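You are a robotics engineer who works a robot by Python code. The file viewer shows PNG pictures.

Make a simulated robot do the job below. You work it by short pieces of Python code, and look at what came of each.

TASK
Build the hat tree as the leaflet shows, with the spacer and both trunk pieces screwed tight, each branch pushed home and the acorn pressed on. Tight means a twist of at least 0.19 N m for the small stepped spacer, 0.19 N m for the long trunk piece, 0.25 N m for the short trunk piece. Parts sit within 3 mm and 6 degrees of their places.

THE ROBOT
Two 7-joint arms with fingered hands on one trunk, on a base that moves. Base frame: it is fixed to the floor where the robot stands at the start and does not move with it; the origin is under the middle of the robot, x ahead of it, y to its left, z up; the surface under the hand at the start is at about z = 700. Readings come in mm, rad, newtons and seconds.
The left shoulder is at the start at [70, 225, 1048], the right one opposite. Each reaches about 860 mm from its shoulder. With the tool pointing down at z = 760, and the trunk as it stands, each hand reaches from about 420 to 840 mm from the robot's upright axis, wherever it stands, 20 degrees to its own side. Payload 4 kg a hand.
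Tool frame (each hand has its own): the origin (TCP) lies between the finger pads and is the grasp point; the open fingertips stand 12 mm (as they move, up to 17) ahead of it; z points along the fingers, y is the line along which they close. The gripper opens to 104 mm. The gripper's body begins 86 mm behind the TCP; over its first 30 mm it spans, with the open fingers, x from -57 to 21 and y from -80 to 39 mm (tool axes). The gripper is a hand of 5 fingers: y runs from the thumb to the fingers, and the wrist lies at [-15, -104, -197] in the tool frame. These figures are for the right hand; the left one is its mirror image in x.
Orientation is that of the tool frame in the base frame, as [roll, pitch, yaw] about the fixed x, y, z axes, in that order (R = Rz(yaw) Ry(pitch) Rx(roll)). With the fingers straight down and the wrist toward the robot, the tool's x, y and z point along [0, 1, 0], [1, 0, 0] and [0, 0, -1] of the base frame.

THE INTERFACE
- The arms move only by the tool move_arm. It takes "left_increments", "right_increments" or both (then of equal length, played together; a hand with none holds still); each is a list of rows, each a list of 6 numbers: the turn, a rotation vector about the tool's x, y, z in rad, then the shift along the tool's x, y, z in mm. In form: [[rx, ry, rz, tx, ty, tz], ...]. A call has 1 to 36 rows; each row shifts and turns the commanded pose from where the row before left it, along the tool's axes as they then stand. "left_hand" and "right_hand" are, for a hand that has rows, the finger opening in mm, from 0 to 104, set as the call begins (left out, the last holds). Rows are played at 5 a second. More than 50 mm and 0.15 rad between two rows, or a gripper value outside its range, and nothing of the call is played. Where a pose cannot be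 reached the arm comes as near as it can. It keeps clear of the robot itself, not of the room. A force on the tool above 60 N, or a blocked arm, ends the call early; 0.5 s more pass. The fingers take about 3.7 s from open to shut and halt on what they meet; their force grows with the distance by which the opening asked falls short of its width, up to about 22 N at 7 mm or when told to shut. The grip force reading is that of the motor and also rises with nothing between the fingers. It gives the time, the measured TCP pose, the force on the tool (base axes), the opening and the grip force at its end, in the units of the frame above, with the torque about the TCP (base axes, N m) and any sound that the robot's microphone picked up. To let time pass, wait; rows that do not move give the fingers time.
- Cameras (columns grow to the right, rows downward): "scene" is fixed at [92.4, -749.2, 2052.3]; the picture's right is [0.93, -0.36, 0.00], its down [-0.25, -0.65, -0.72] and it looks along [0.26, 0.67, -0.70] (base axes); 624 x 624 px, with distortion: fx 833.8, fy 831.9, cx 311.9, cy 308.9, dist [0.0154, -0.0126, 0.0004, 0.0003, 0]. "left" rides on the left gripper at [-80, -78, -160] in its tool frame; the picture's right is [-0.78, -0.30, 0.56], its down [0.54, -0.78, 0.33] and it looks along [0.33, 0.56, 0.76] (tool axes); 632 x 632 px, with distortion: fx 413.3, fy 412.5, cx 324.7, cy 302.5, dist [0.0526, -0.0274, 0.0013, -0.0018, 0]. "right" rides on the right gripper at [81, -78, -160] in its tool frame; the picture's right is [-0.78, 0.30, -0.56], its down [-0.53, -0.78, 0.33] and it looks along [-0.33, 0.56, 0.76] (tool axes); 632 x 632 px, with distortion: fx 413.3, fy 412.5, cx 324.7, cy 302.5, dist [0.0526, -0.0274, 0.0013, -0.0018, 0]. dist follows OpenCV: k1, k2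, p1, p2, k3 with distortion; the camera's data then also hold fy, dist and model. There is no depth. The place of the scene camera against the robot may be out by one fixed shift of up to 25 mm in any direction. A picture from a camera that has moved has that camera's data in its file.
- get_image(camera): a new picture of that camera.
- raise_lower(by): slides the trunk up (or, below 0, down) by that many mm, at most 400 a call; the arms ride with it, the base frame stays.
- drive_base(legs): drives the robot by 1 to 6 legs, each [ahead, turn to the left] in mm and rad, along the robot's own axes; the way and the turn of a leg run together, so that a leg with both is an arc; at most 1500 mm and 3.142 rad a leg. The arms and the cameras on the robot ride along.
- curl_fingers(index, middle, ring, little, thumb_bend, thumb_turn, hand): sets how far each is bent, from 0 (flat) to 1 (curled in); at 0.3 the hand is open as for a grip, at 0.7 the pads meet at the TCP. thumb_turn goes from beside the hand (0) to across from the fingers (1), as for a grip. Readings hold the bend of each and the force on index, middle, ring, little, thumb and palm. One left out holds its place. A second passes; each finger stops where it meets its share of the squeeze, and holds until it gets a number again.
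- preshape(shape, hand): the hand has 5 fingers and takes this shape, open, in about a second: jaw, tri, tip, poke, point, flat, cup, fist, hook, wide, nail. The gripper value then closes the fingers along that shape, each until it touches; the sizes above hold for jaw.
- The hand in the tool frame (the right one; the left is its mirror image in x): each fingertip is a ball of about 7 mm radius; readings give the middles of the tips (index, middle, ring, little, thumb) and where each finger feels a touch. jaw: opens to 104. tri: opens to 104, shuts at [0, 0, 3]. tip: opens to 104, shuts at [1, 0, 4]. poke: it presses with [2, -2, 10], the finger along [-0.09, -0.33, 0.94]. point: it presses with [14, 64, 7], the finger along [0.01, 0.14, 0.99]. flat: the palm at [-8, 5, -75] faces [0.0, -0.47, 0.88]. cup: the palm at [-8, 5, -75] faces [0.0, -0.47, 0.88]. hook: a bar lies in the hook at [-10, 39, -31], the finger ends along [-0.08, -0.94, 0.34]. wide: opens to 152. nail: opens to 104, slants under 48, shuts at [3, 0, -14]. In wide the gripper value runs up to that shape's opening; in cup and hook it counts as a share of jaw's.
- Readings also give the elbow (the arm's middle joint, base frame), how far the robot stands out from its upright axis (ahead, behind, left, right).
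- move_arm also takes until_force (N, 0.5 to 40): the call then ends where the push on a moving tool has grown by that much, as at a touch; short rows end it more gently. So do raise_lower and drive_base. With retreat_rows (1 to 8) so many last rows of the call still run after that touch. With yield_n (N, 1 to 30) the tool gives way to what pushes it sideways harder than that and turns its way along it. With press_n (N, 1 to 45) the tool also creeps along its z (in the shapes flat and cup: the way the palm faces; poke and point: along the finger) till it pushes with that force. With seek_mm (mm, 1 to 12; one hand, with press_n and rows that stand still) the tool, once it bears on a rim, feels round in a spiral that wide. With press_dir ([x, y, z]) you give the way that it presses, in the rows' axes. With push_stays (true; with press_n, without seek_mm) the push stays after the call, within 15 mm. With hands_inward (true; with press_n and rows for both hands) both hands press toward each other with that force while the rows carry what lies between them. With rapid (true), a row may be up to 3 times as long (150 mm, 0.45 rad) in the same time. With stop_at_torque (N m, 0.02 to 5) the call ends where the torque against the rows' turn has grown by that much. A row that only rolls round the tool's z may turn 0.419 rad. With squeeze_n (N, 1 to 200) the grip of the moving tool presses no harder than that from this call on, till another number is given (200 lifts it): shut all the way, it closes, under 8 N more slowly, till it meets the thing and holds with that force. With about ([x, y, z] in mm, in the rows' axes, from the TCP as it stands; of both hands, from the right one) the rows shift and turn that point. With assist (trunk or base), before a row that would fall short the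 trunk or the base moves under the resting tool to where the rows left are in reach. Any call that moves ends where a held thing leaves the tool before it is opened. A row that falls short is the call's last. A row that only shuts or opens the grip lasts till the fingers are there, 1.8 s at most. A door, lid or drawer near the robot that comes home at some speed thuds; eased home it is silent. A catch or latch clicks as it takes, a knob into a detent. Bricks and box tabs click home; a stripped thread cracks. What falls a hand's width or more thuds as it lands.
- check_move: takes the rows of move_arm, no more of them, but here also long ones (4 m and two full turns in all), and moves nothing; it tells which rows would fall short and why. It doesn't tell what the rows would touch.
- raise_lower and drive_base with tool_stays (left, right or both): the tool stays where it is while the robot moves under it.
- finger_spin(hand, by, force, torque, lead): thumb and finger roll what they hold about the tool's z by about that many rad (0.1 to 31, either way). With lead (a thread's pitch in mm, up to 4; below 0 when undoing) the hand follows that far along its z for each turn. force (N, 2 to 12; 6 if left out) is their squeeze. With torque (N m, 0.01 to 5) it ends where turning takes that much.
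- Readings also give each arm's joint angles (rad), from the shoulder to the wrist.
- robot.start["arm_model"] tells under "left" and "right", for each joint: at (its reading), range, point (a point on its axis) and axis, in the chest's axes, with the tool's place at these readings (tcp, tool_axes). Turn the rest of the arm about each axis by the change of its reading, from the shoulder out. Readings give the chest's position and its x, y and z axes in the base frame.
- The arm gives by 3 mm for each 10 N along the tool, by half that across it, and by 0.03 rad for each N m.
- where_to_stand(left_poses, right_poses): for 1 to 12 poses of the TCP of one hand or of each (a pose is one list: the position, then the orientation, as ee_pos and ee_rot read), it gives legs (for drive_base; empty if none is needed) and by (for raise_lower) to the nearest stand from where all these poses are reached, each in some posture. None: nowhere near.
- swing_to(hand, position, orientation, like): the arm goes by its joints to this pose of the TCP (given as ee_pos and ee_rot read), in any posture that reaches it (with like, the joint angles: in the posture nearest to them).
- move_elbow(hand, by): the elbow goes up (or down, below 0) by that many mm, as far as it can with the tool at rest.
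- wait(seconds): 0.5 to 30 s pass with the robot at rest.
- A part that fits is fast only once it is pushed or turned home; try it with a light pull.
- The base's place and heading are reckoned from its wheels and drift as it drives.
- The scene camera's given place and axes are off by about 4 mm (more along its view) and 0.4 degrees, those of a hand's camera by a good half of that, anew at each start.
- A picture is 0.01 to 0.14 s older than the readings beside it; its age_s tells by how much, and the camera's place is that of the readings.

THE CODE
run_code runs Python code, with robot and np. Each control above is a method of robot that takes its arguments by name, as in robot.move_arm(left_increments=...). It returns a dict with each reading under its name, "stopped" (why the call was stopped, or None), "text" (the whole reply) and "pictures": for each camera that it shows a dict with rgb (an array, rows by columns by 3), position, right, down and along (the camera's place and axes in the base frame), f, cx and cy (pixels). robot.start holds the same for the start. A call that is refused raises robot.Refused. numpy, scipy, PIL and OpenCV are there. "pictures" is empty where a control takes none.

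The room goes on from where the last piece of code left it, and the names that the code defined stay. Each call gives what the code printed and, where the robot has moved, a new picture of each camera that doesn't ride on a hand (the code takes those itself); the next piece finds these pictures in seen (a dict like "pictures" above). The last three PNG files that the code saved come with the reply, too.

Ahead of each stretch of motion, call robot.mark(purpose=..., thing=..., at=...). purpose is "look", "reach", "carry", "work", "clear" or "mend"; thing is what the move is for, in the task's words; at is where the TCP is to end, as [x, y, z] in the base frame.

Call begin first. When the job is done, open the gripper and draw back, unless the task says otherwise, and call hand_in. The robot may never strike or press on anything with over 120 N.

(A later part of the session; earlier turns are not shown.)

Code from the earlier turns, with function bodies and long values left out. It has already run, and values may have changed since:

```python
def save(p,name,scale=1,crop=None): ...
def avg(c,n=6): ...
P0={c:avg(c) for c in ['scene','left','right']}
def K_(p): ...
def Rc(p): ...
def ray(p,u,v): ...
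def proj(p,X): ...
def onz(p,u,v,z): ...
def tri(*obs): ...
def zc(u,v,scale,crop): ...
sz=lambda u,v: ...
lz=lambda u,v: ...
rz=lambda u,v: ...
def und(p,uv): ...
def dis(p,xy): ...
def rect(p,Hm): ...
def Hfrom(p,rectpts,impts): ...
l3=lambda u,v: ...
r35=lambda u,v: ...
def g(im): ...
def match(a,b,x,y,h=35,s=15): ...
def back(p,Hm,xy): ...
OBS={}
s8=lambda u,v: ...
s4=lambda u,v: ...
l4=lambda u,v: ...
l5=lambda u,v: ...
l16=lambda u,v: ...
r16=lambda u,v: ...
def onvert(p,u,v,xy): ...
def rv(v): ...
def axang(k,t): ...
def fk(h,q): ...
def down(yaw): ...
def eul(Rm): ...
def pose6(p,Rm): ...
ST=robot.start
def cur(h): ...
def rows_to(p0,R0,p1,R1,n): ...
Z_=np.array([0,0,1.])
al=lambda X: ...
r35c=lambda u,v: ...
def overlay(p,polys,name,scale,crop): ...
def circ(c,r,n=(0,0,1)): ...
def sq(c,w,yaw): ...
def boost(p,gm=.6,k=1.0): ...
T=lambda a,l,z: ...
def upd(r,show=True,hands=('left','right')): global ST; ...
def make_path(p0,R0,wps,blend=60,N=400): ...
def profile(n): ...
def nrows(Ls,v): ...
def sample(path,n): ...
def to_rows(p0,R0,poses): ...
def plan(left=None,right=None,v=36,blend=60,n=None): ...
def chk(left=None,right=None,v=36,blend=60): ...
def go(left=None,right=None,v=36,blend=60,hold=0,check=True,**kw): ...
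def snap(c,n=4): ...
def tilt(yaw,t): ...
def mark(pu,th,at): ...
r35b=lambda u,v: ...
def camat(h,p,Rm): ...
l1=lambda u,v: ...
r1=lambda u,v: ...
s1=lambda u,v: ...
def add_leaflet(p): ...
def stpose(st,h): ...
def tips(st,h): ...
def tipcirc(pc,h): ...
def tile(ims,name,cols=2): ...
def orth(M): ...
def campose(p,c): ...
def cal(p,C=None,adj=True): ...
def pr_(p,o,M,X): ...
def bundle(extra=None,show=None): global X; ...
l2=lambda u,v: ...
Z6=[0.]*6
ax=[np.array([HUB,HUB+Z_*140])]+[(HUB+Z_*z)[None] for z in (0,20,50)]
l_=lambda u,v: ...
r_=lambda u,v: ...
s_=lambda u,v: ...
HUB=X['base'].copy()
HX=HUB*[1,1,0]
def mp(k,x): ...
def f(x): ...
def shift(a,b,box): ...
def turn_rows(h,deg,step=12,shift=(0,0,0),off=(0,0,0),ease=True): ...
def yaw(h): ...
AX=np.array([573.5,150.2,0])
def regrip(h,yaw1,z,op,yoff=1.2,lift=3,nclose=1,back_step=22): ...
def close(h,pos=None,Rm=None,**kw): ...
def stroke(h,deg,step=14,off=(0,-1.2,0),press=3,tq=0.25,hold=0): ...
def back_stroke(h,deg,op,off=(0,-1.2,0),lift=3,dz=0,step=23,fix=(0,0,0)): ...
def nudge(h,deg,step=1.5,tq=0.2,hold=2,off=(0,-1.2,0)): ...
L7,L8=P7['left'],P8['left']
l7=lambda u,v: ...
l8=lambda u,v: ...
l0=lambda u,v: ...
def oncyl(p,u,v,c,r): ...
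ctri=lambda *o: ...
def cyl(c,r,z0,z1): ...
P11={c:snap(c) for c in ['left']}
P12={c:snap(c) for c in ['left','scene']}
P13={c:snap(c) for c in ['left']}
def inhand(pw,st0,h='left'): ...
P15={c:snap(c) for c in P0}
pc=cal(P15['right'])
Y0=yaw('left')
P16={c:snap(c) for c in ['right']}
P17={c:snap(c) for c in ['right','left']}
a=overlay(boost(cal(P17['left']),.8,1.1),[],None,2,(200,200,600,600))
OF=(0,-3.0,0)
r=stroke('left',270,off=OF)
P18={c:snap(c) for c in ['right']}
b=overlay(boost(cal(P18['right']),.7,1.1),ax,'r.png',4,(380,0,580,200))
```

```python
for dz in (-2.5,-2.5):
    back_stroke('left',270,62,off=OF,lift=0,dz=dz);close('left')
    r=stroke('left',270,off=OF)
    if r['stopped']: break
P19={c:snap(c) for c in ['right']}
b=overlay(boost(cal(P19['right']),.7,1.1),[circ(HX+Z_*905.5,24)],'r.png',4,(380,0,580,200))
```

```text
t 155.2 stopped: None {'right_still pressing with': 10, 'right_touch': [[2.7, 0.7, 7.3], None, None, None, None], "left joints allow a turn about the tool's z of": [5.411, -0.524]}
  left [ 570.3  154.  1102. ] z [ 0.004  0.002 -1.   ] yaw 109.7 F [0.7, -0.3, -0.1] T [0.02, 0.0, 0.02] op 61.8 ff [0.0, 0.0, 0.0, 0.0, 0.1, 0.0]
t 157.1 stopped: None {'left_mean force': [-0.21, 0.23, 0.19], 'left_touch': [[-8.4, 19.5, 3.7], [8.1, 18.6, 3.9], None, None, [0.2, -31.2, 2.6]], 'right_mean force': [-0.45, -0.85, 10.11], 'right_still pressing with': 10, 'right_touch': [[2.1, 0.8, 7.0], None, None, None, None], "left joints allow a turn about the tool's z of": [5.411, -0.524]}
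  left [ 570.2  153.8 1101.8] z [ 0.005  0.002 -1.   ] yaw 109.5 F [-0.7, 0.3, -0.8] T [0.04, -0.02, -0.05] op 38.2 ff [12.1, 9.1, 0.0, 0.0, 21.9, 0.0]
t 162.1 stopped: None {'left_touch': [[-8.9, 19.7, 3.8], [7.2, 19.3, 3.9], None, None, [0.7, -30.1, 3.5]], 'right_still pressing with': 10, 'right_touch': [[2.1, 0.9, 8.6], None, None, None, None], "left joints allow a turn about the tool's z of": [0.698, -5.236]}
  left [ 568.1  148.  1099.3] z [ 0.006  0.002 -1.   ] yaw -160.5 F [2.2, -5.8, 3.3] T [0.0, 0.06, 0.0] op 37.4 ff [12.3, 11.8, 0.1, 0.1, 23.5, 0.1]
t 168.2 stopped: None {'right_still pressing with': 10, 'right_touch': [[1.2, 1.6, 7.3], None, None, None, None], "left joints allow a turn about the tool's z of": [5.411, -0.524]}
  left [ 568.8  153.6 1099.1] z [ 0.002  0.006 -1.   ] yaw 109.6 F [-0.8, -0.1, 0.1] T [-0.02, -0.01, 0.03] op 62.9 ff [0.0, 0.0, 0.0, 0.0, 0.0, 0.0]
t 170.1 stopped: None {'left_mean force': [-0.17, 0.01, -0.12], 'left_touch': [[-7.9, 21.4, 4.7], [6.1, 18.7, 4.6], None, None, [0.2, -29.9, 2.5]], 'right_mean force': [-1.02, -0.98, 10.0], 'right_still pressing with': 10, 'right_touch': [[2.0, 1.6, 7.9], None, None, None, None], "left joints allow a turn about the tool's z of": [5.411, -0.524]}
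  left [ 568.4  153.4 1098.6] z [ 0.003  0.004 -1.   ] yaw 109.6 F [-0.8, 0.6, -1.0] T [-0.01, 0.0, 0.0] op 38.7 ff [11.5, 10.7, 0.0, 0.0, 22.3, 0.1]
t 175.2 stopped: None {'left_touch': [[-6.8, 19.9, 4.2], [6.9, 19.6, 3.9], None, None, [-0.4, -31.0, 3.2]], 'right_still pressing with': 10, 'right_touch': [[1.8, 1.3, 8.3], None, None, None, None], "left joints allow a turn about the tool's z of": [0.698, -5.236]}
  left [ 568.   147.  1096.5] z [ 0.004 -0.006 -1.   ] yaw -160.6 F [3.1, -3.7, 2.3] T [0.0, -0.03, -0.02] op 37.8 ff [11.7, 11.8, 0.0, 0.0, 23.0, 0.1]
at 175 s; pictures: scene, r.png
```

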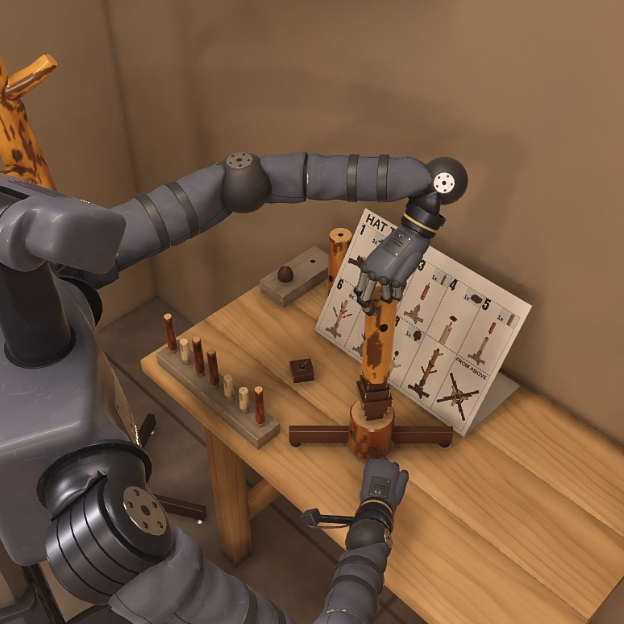

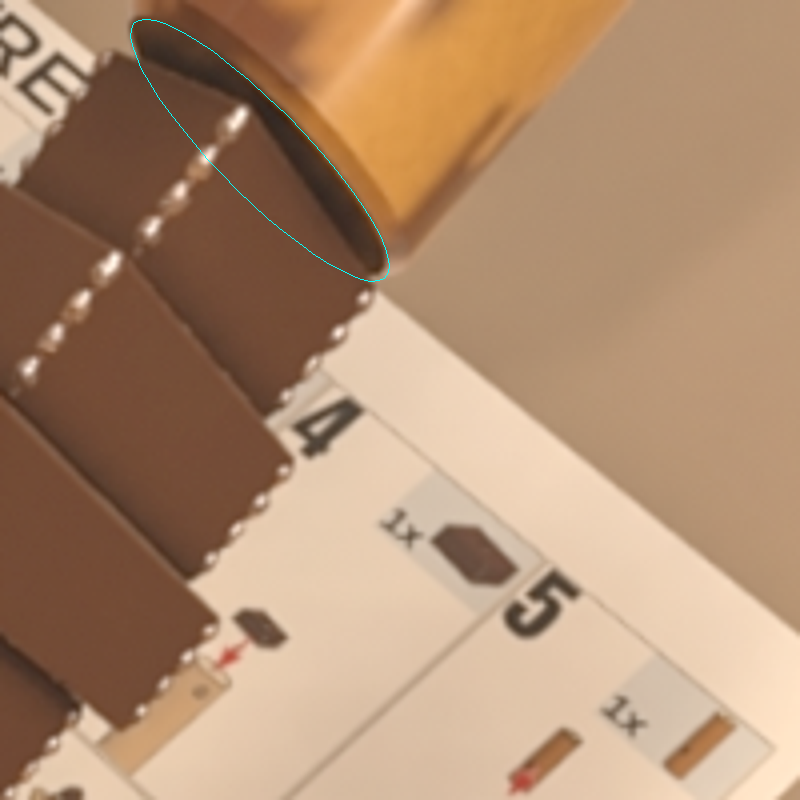

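```python
back_stroke('left',270,62,off=OF,lift=0,dz=-2,fix=(-3,-1.5,0));close('left')
r=stroke('left',150,12,off=OF,tq=0.15)
if not r['stopped']: r=stroke('left',90,3,off=OF,tq=0.11)
P19={c:snap(c) for c in ['right']}
b=overlay(boost(cal(P19['right']),.7,1.1),[],'r.png',4,(380,0,580,200))
```

```text
t 181.2 stopped: None {'right_still pressing with': 10, 'right_touch': [[2.1, 1.8, 7.7], None, None, None, None], "left joints allow a turn about the tool's z of": [5.411, -0.524]}
  left [ 572.2  152.9 1095.8] z [ 0.005  0.004 -1.   ] yaw 109.7 F [-0.6, 0.2, -0.3] T [-0.01, 0.0, 0.0] op 62.8 ff [0.0, 0.0, 0.0, 0.0, 0.0, 0.1]
t 182.9 stopped: None {'left_mean force': [0.07, 0.04, 0.1], 'left_touch': [[-5.5, 22.9, 1.5], [8.4, 22.2, 4.4], None, None, [-1.1, -27.5, 3.4]], 'right_mean force': [-0.84, -0.73, 10.29], 'right_still pressing with': 10, 'right_touch': [[1.9, 0.2, 7.4], None, None, None, None], "left joints allow a turn about the tool's z of": [5.411, -0.524]}
  left [ 572.3  152.2 1095.9] z [ 0.004  0.001 -1.   ] yaw 109.5 F [2.6, -2.4, -0.7] T [-0.07, -0.01, -0.03] op 39.2 ff [9.2, 13.7, 0.1, 0.0, 19.8, 0.0]
t 186.5 stopped: None {'left_touch': [[-6.1, 23.2, -0.9], [8.4, 23.7, 3.8], None, None, [1.2, -26.6, 2.8]], 'right_still pressing with': 10, 'right_touch': [[2.3, 0.4, 8.7], None, None, None, None], "left joints allow a turn about the tool's z of": [2.793, -3.142]}
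  left [ 573.3  147.9 1092.9] z [-0.     0.005 -1.   ] yaw -40.4 F [-3.2, 1.4, 2.3] T [0.12, 0.07, 0.02] op 37.7 ff [10.3, 15.3, 0.0, 0.1, 22.2, 0.1]
t 190.1 stopped: stopped in row 15 (left hand): the torque grew by the amount asked; the commanded pose is now the measured one {'left_touch': [[-5.5, 22.8, -0.5], [7.6, 22.5, 4.0], None, None, [0.0, -28.7, 2.8]], 'right_still pressing with': 10, 'right_touch': [[1.6, 1.4, 7.7], None, None, None, None], "left joints allow a turn about the tool's z of": [2.094, -3.665], 'stopped in row 15 (left hand)': 'the torque grew by the amount asked; the commanded pose is now the measured one'}
  left [ 572.   147.6 1092.2] z [ 0.009  0.01  -1.   ] yaw -75.7 F [-1.4, 1.9, 1.4] T [0.05, -0.04, 0.05] op 37.3 ff [13.1, 16.7, 0.0, 0.0, 22.4, 0.0]
at 190 s; pictures: scene, r.png
```

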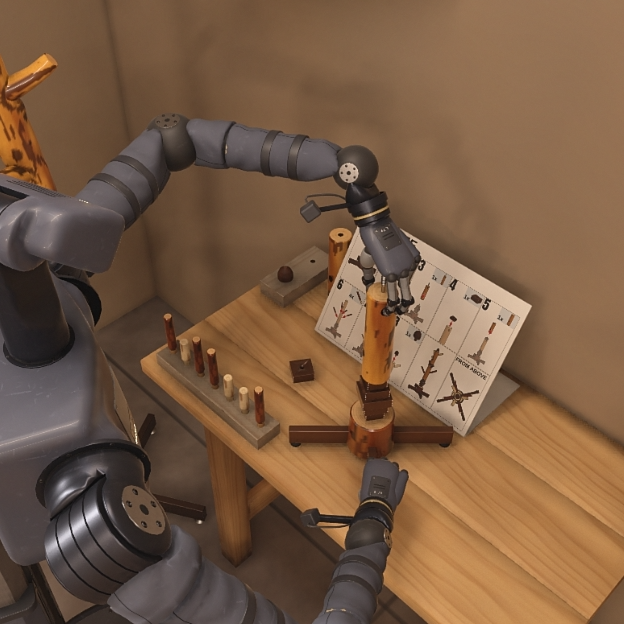

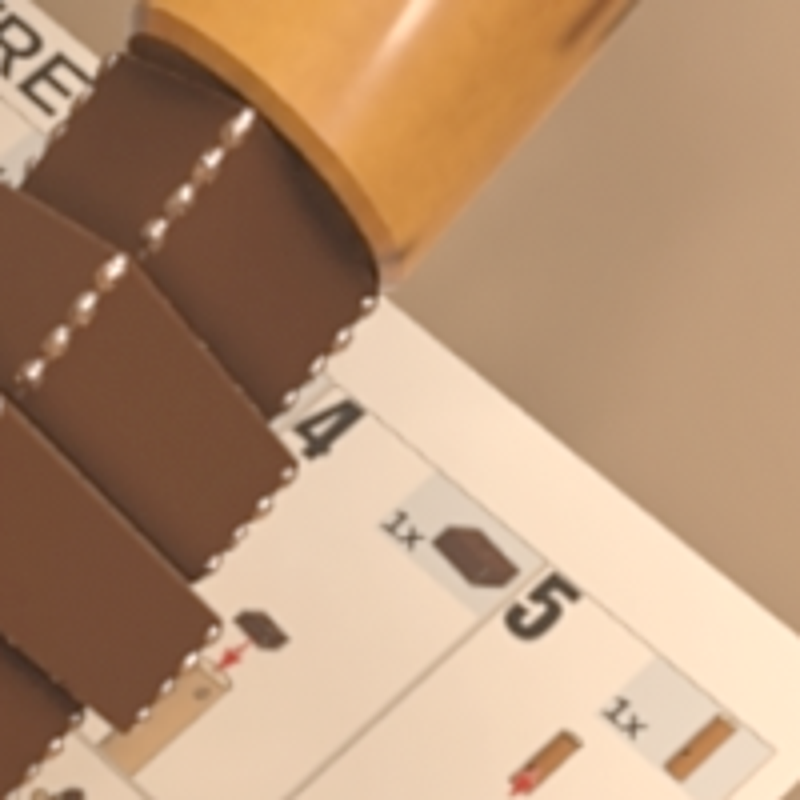

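```python
def tighten(h,goal,off,k=43.,maxn=6):
    for i in range(maxn):
        t=ST[h+'_wrist_torque'][2]
        if t>goal-0.025: break
        r=nudge(h,float(np.clip((goal-t)*k,2,10)),off=off,tq=max(0.12,goal-t+0.06),hold=1)
tighten('left',0.31,OF,maxn=3)
P20={c:snap(c) for c in P0}
a=overlay(boost(cal(P20['left']),.8,1.1),[],None,2,(200,200,600,600))
b=overlay(boost(cal(P20['right']),.7,1.1),[],None,4,(380,0,580,200));tile([a,b],'l.png')
```

```text
yaw -85.8 [572.3, 147.8, 1092.2] T [0.0, -0.03, 0.31] F [-1.2, 1.0, 1.7] [8.9, 16.4, 0.1, 0.0, 21.3, 0.0] None {}
at 193 s; pictures: scene, l.png
```

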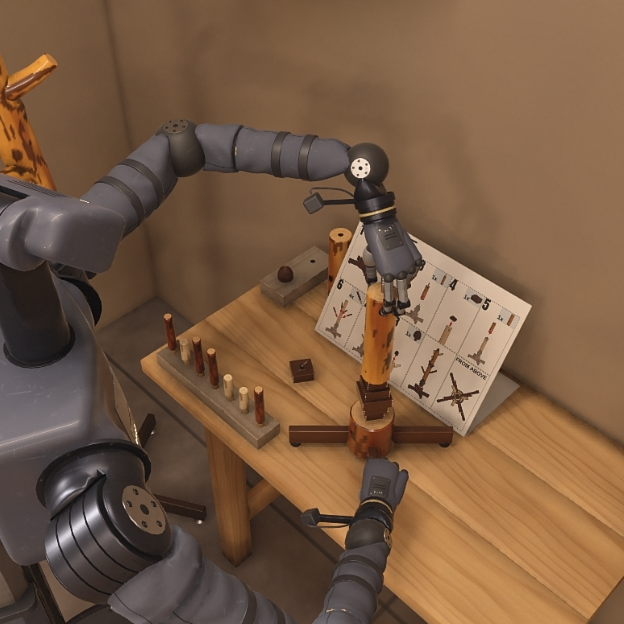

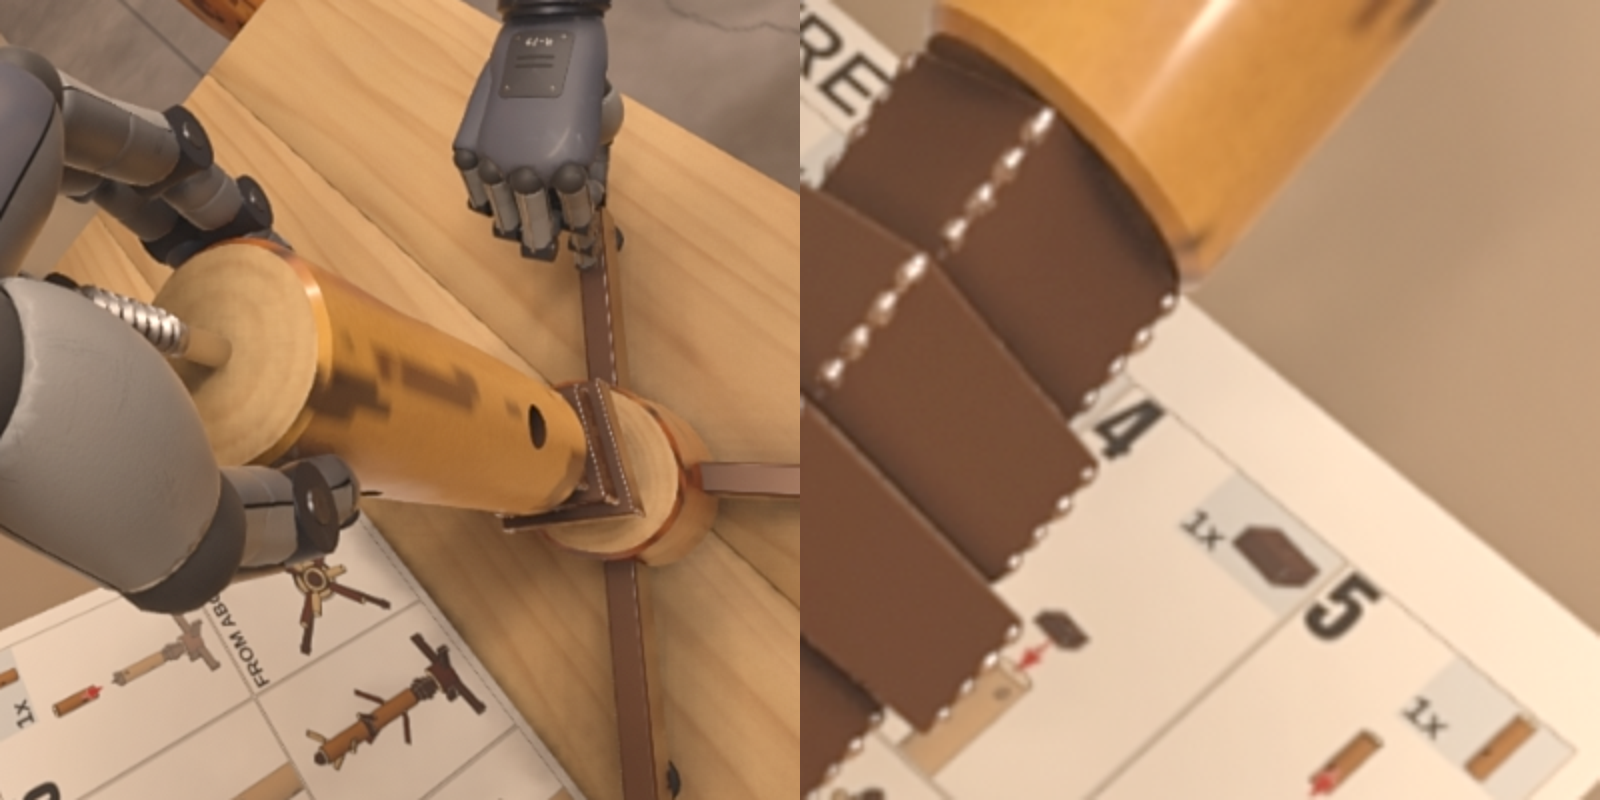

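```python
print('H1',oncyl(P20['left'],*zc(537,426,2,(200,200)),np.array([571.5,150.3,0]),26))
CO=np.array([513.5,368.3,0]);Q=down(-10.5)
mark('clear','long trunk piece',AX+Z_*1190)
r=upd(robot.move_arm(left_increments=[Z6],left_hand=64),hands=['left'])
P21={c:snap(c) for c in ['left']}
p,Rm=cur('left')
mark('reach','collar',CO+Z_*717)
r=go(left=[(p*[1,1,0]+Z_*1205,down(-78)),(np.array([520,320,1195]),down(-35)),(CO+Z_*950,down(-15)),(CO+Z_*760,Q)],v=40,blend=[35,110,80])
P22={c:snap(c) for c in ['left','scene']}
pc=boost(cal(P22['left']),.8,1.1);overlay(pc,[sq(CO+Z_*720.5,45,-10.5),(CO+Z_*720.5)[None]],'l.png',3,(232,232,562,562))
```

```text
H1 (159.8, 967.6)
t 194.9 stopped: None {'left_mean force': [-0.01, 0.19, 0.28], 'right_mean force': [-0.9, -1.03, 10.12], 'right_still pressing with': 10, 'right_touch': [[2.4, 0.4, 8.1], None, None, None, None], "left joints allow a turn about the tool's z of": [1.92, -3.84]}
  left [ 572.3  148.  1091.8] z [ 0.007  0.011 -1.   ] yaw -86.1 F [0.2, -0.1, -0.7] T [0.01, 0.0, -0.02] op 64.3 ff [0.0, 0.0, 0.0, 0.0, 0.0, 0.0]
23 rows: every row is in reach
t 199.9 stopped: None {'right_still pressing with': 10, 'right_touch': [[1.5, 1.3, 7.8], None, None, None, None], "left joints allow a turn about the tool's z of": [0.349, -3.142]}
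  left [513.2 368.1 761.1] z [-0.006 -0.005 -1.   ] yaw -10.8 F [0.4, 1.3, 0.0] T [-0.03, 0.01, 0.0] op 64.3 ff [0.1, 0.0, 0.0, 0.1, 0.0, 0.0]
at 200 s; pictures: scene, l.png
```

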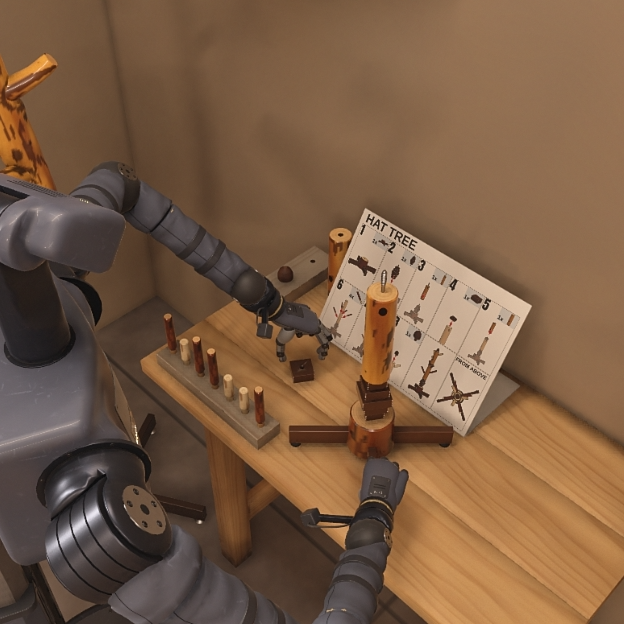

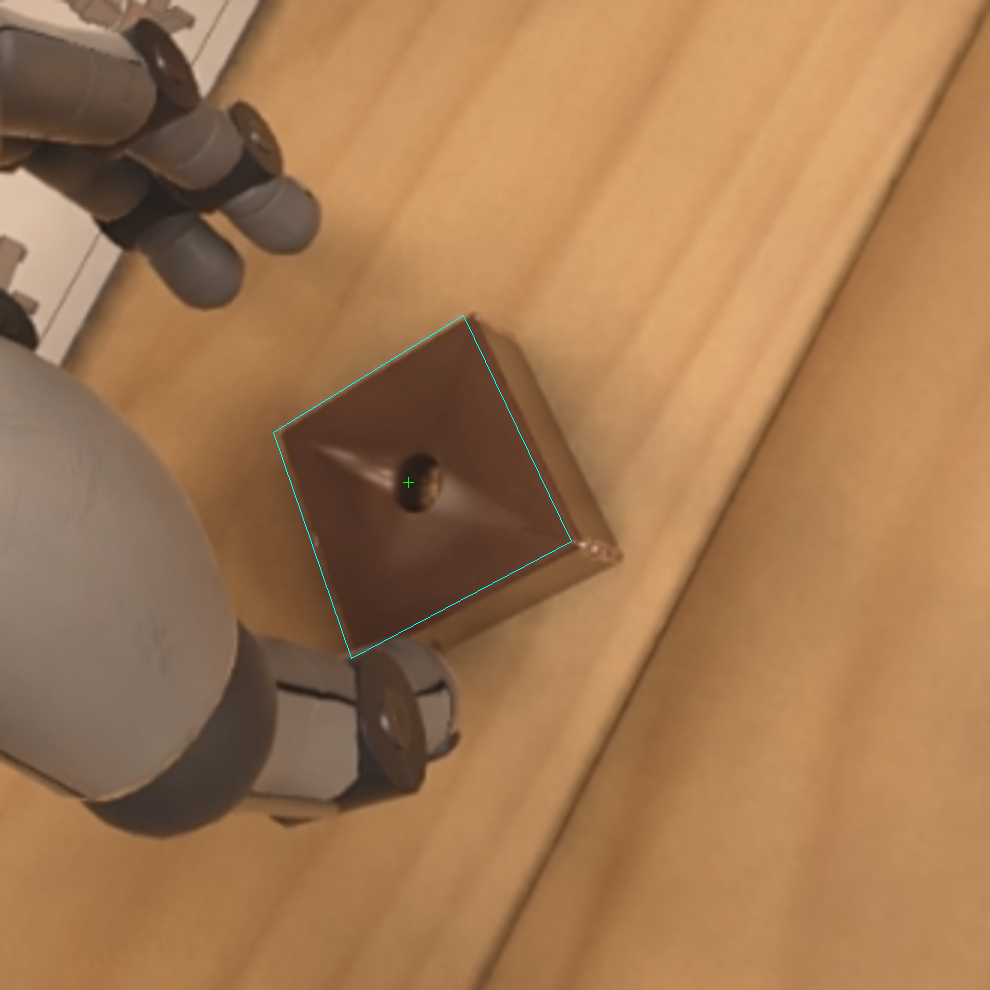

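```python
c=ctri((P22['left'],*zc(418,483,3,(232,232))),l0(242,884),l8(1662,370),(P12['left'],*zc(469,321,2.5,(200,200))));print(c)
CO=c[0]*[1,1,0];Q=down(-10.5)
r=go(left=[(CO+Z_*717+Q[:,1]*1.5,Q)],v=12)
assert abs(r['left_wrist_force'][2])<3
r=close('left')
P23={c:snap(c) for c in ['left','scene']}
pc=boost(cal(P23['left']),.8,1.1);a=overlay(pc,[sq(CO+Z_*720.5,45,-10.5),(CO+Z_*720.5)[None]],None,3,(200,232,500,532))
pc=boost(cal(P22['scene']),.8,1.1);b=overlay(pc,cyl(HX,26,905,1107)+[(HX+Z_*1158)[None]],None,6,(330,260,430,410));tile([a,b],'l.png')
pc=boost(cal(P21['left']),.8,1.1);a=overlay(pc,cyl(HX,26,905,1105)+[(HX+Z_*1158)[None]],'l2.png',2.5,(190,232,590,532))
```

```text
(array([513. , 367.8, 720.2]), [0.8, 0.2, 0.8, 0.2])
5 rows: every row is in reach
t 201.2 stopped: None {'right_still pressing with': 10, 'right_touch': [[1.3, 1.0, 8.3], None, None, None, None], "left joints allow a turn about the tool's z of": [1.745, -2.967]}
  left [514.1 365.3 718.3] z [-0.004  0.006 -1.   ] yaw -10.3 F [0.0, 0.3, -0.6] T [0.0, 0.03, 0.0] op 64.3 ff [0.1, 0.1, 0.1, 0.1, 0.1, 0.0]
t 203.1 stopped: None {'left_mean force': [-0.03, 0.07, -0.09], 'left_touch': [[-7.6, 21.2, 3.9], [8.2, 20.1, 3.7], None, None, [-1.5, -25.2, 2.8]], 'right_mean force': [-0.74, -0.97, 10.55], 'right_still pressing with': 10, 'right_touch': [[2.0, 0.9, 8.1], None, None, None, None], "left joints allow a turn about the tool's z of": [1.745, -2.967]}
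  left [514.1 365.5 718.8] z [-0.002  0.005 -1.   ] yaw -10.3 F [0.3, -0.2, 0.3] T [0.02, 0.0, -0.04] op 36.5 ff [10.1, 11.5, 0.0, 0.0, 21.5, 0.1]
at 203 s; pictures: scene, l.png, l2.png
```

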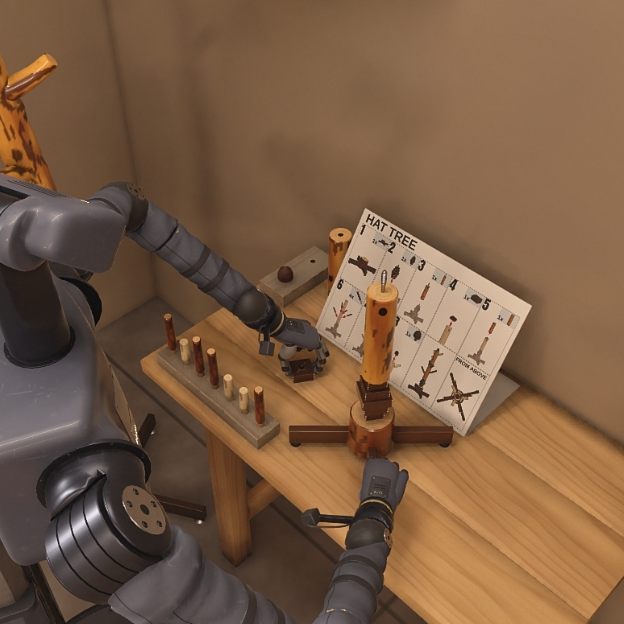

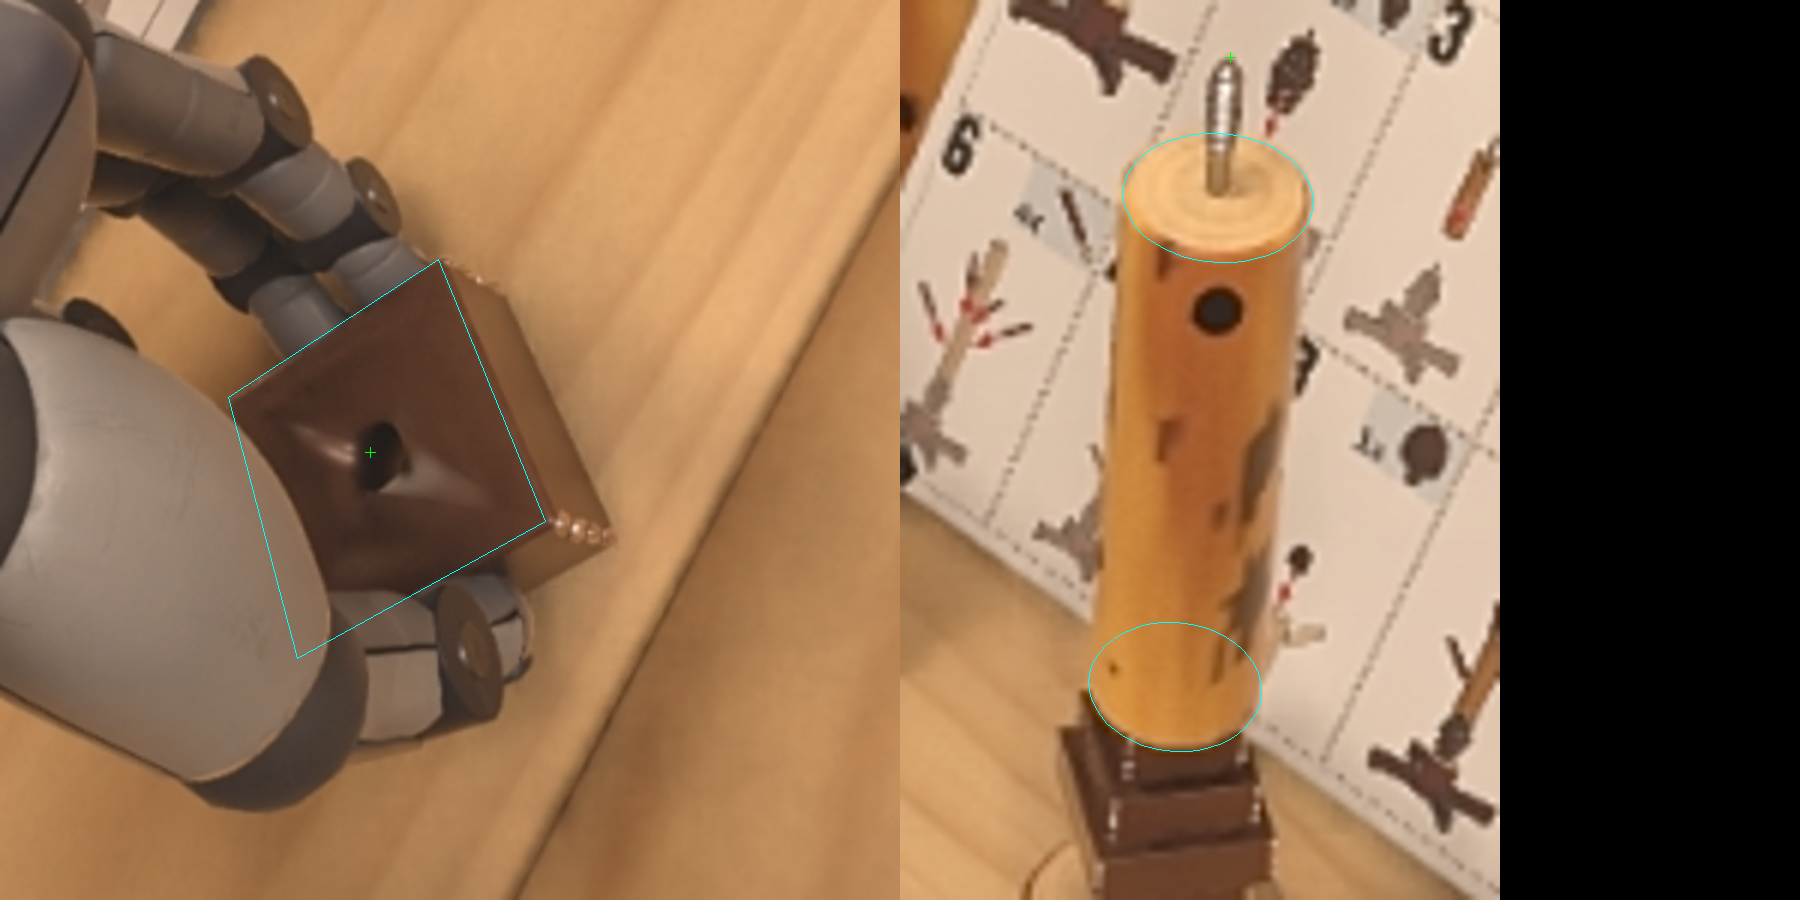

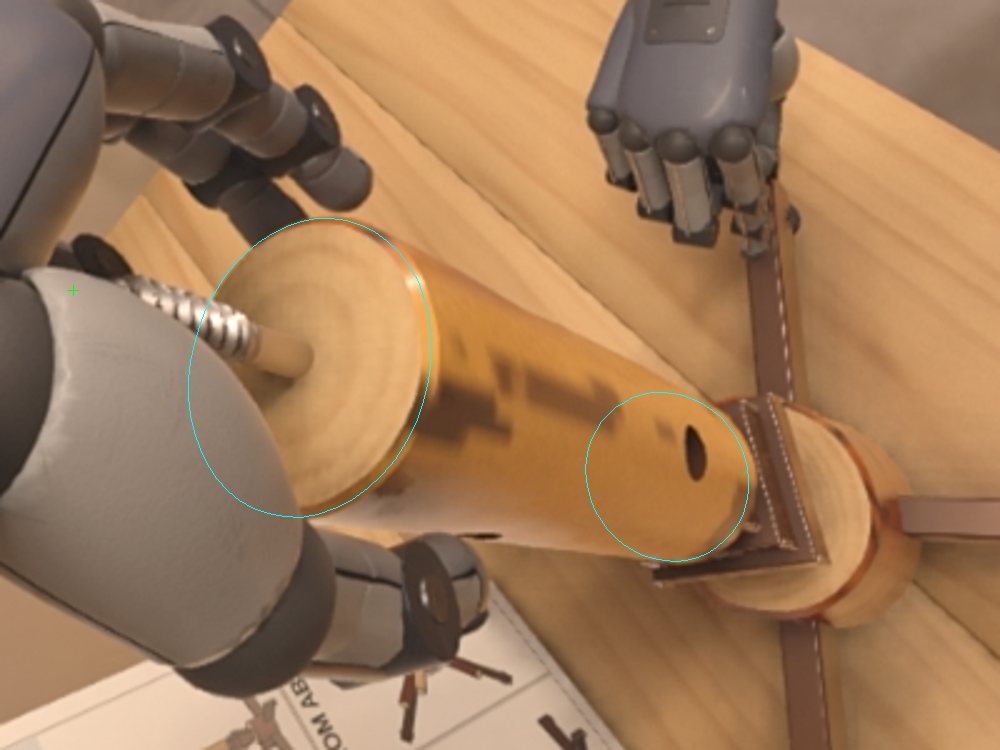

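```python
AX=np.array([572.2,149.8,0]);Q=down(24)
mark('carry','collar',AX+Z_*1125)
r=go(left=[(CO+Z_*900,down(-5)),(np.array([525,320,1230]),down(15)),(AX+Z_*1222+Q[:,1]*2,Q)],v=40,blend=[80,100])
P24={c:snap(c) for c in ['left','scene']}
pc=boost(cal(P24['left']),.8,1.1);a=overlay(pc,cyl(AX,26,905,1105)+[(AX+Z_*1158)[None]],None,4,(270,300,500,530))
pc=boost(cal(P24['scene']),.8,1.1);b=overlay(pc,[np.array([AX+Z_*1107,AX+Z_*1222])],None,8,(340,200,440,310));tile([a,b],'l.png')
```

```text
21 rows: every row is in reach
t 207.8 stopped: None {'left_touch': [[-8.1, 19.1, 4.1], [8.5, 19.9, 3.3], None, None, [-0.3, -26.1, 3.1]], 'right_still pressing with': 10, 'right_touch': [[2.0, 0.0, 8.2], None, None, None, None], "left joints allow a turn about the tool's z of": [2.793, -1.745]}
  left [ 572.5  151.2 1219.7] z [ 0.007 -0.002 -1.   ] yaw 24.1 F [-0.2, -0.4, -0.9] T [0.0, -0.01, 0.02] op 35.9 ff [8.8, 12.7, 0.1, 0.0, 21.7, 0.0]
at 208 s; pictures: scene, l.png
```

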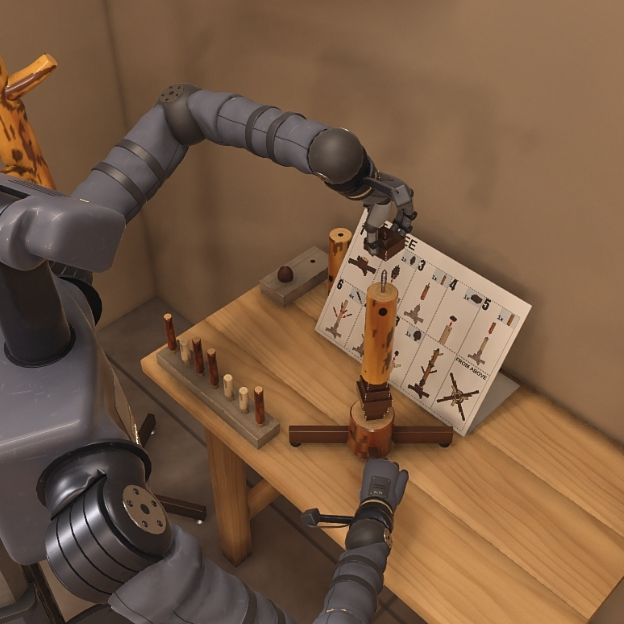

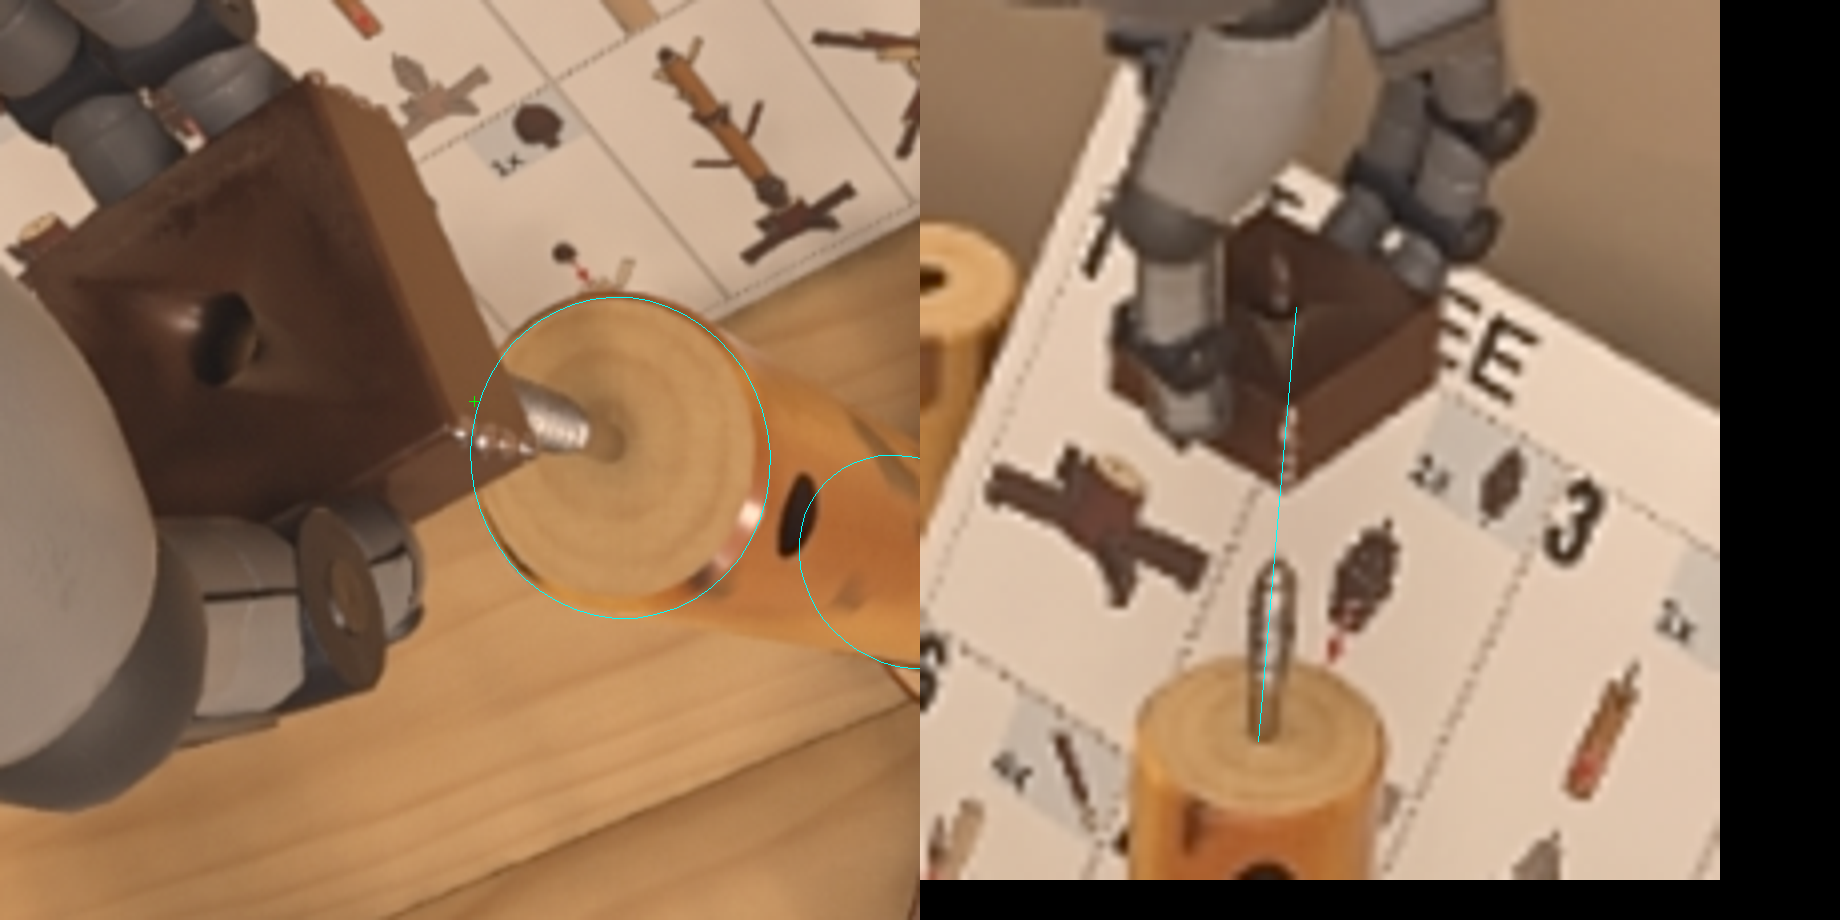

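```python
l_=lambda u,v:(P24['left'],)+zc(u,v,4,(270,300)); s_=lambda u,v:(P24['scene'],)+zc(u,v,8,(340,200))
print(add_leaflet(P24['left']),add_leaflet(L8),add_leaflet(P21['left']))
OBS['collar']=[(P22['left'],*zc(418,483,3,(232,232))),l0(242,884),l8(1662,370),(P12['left'],*zc(469,321,2.5,(200,200)))]
OBS['ltop']=[l_(608,441),s_(343,733),(P21['left'],*zc(299,360,2.5,(190,232)))]
OBS['b7']=[l7(214,255),sz(477,778),(P11['left'],*zc(514,849,2.5,(232,232))),(P13['left'],*zc(772,855,2.5,(200,200)))]
OBS['b6']=[sz(414,779),(P11['left'],*zc(400,802,2.5,(232,232))),(P13['left'],*zc(663,833,2.5,(200,200))),(P12['left'],*zc(410,914,2.5,(200,200)))]
OBS['b5']+=[(P11['left'],*zc(252,787,2.5,(232,232))),(P13['left'],*zc(548,823,2.5,(200,200))),(P12['left'],*zc(249,893,2.5,(200,200)))]
OBS['b4']+=[(P11['left'],*zc(41,792,2.5,(232,232))),(P13['left'],*zc(399,825,2.5,(200,200)))]
OBS['b3']+=[(P13['left'],*zc(302,816,2.5,(200,200)))];OBS['b2']+=[(P13['left'],*zc(266,802,2.5,(200,200)))];OBS['b1']+=[(P13['left'],*zc(135,805,2.5,(200,200)))]
X=bundle(show=['collar','ltop','base','short']+['b%d'%i for i in range(1,8)])
print('hole',ctri(l_(222,338),s_(360,303)),'stud',ctri(l_(608,441),s_(343,733)))
cs_=[ctri(l_(446,427),s_(372,403)),ctri(l_(545,450),s_(366,488)),ctri(l_(306,77),s_(525,296)),ctri(l_(24,270),s_(346,208))];print(cs_,(cs_[0][0]+cs_[3][0])/2)
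```

```text
10 6 3
{'scene': array([-3. ,  2.6, 16.1, -2.3, -6.7, -1.2]), 'left': array([ 0. ,  0.2,  0.1,  3.1, -4.5, -1.7]), 'right': array([-2.4, -1. , -0.5, -0.7,  1.1,  2.5])} 29.0 sd [0.751 0.549 1.004] [1.177 1.015 1.085]
collar [512.4 368.5 720.3] [('l', [-0.1, 0.2]), ('l', [0.2, -0.1]), ('l', [0.1, 0.3]), ('l', [-0.1, -0.2])]
ltop [ 572.8  150.3 1108.6] [('l', [-0.0, -0.0]), ('s', [-0.0, 0.0]), ('l', [-0.0, -0.0])]
base [572.4 149.7 794.6] [('s', [0.0, -0.0]), ('r', [0.4, 0.1]), ('r', [0.0, 0.2]), ('r', [-0.3, -0.4]), ('l', [0.1, -0.2])]
short [682.5 570.1 880. ] [('s', [0.1, 0.0]), ('l', [-0.1, -0.3]), ('l', [-0.1, 0.2])]
b1 [269.6 499.4 840.3] [('s', [0.2, -0.1]), ('l', [0.1, 0.2]), ('l', [0.1, -0.1])]
b2 [288.1 457.3 799.7] [('s', [0.2, -0.2]), ('l', [-0.2, 0.3]), ('l', [0.9, 0.3])]
b3 [305.9 415.5 839.2] [('s', [-0.1, 0.1]), ('l', [-0.1, -0.2]), ('l', [-0.3, 0.1])]
b4 [323.9 372.9 839.7] [('s', [-0.0, 0.1]), ('l', [-0.1, -0.2]), ('l', [0.1, 0.2]), ('l', [-0.4, -0.0])]
b5 [342.3 331.3 799.6] [('s', [-0.1, 0.1]), ('l', [-0.4, -0.4]), ('l', [0.2, 0.1]), ('l', [-0.5, 0.1]), ('l', [0.1, 0.2])]
b6 [360.8 288.6 799.8] [('s', [0.1, 0.1]), ('l', [-0.8, 0.3]), ('l', [0.3, -0.2]), ('l', [0.2, -0.1])]
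b7 [379.3 246.1 839.7] [('l', [-0.2, 0.0]), ('s', [-0.4, -0.1]), ('l', [0.2, -0.3]), ('l', [-0.1, 0.0])]
hole (array([ 568.8,  151.4, 1222.7]), [0.2, 0.2]) stud (array([ 572.8,  150.3, 1108.7]), [0.0, 0.0])
[(array([ 558. ,  123.3, 1222.8]), [0.3, 0.3]), (array([ 557.9,  121.5, 1202.7]), [0.2, 0.2]), (array([ 598.7,  140.9, 1223.4]), [0.4, 0.4]), (array([ 580.7,  184.1, 1219.2]), [1.0, 1.0])] [ 569.35  153.7  1221.  ]
at 208 s; pictures: none, as the robot has not moved
```

```python
p,Rm=cur('left');t=p*[1,1,0]+[3.7,-1.0,0];Q=down(24.5)
r=go(left=[(t+Z_*1183,Q)],v=14)
r=go(left=[(t+Z_*1177,Q),(t+Z_*1120,Q)],v=5,blend=2,until_force=3)
P25={c:snap(c) for c in ['left','scene']}
pc=boost(cal(P25['left']),.8,1.1);a=overlay(pc,[],None,3,(220,260,520,560))
pc=boost(cal(P25['scene']),.8,1.1);b=overlay(pc,[],None,8,(340,220,440,330));tile([a,b],'l.png')
```

```text
4 rows: every row is in reach
t 209.0 stopped: None {'left_touch': [[-7.9, 20.5, 4.0], [8.9, 19.8, 4.5], None, None, [-0.4, -26.8, 3.5]], 'right_still pressing with': 10, 'right_touch': [[1.7, 0.8, 8.3], None, None, None, None], "left joints allow a turn about the tool's z of": [2.793, -1.745]}
  left [ 575.5  151.9 1184. ] z [-0.001  0.002 -1.   ] yaw 24.2 F [-0.7, 0.4, -0.2] T [0.01, -0.02, 0.0] op 35.9 ff [8.9, 12.8, 0.0, 0.0, 21.7, 0.0]
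16 rows: every row is in reach
t 212.5 stopped: stopped in row 15 (left hand): the force on the tool changed by as much as was asked; the commanded pose now lies on the row's line, as far along as the tool got {'left_touch': [[-7.7, 20.1, 3.9], [9.3, 19.6, 4.1], None, None, [0.1, -26.5, 3.2]], 'right_still pressing with': 10, 'right_touch': [[1.7, 0.7, 6.6], None, None, None, None], "left joints allow a turn about the tool's z of": [3.142, -2.094], 'stopped in row 15 (left hand)': "the force on the tool changed by as much as was asked; the commanded pose now lies on the row's line, as far along as the tool got"}
  left [ 576.   150.3 1128.7] z [-0.001  0.001 -1.   ] yaw 24.8 F [0.9, 0.0, 0.2] T [0.0, 0.04, 0.01] op 35.9 ff [9.1, 13.3, 0.1, 0.0, 22.1, 0.0]
at 212 s; pictures: scene, l.png
```

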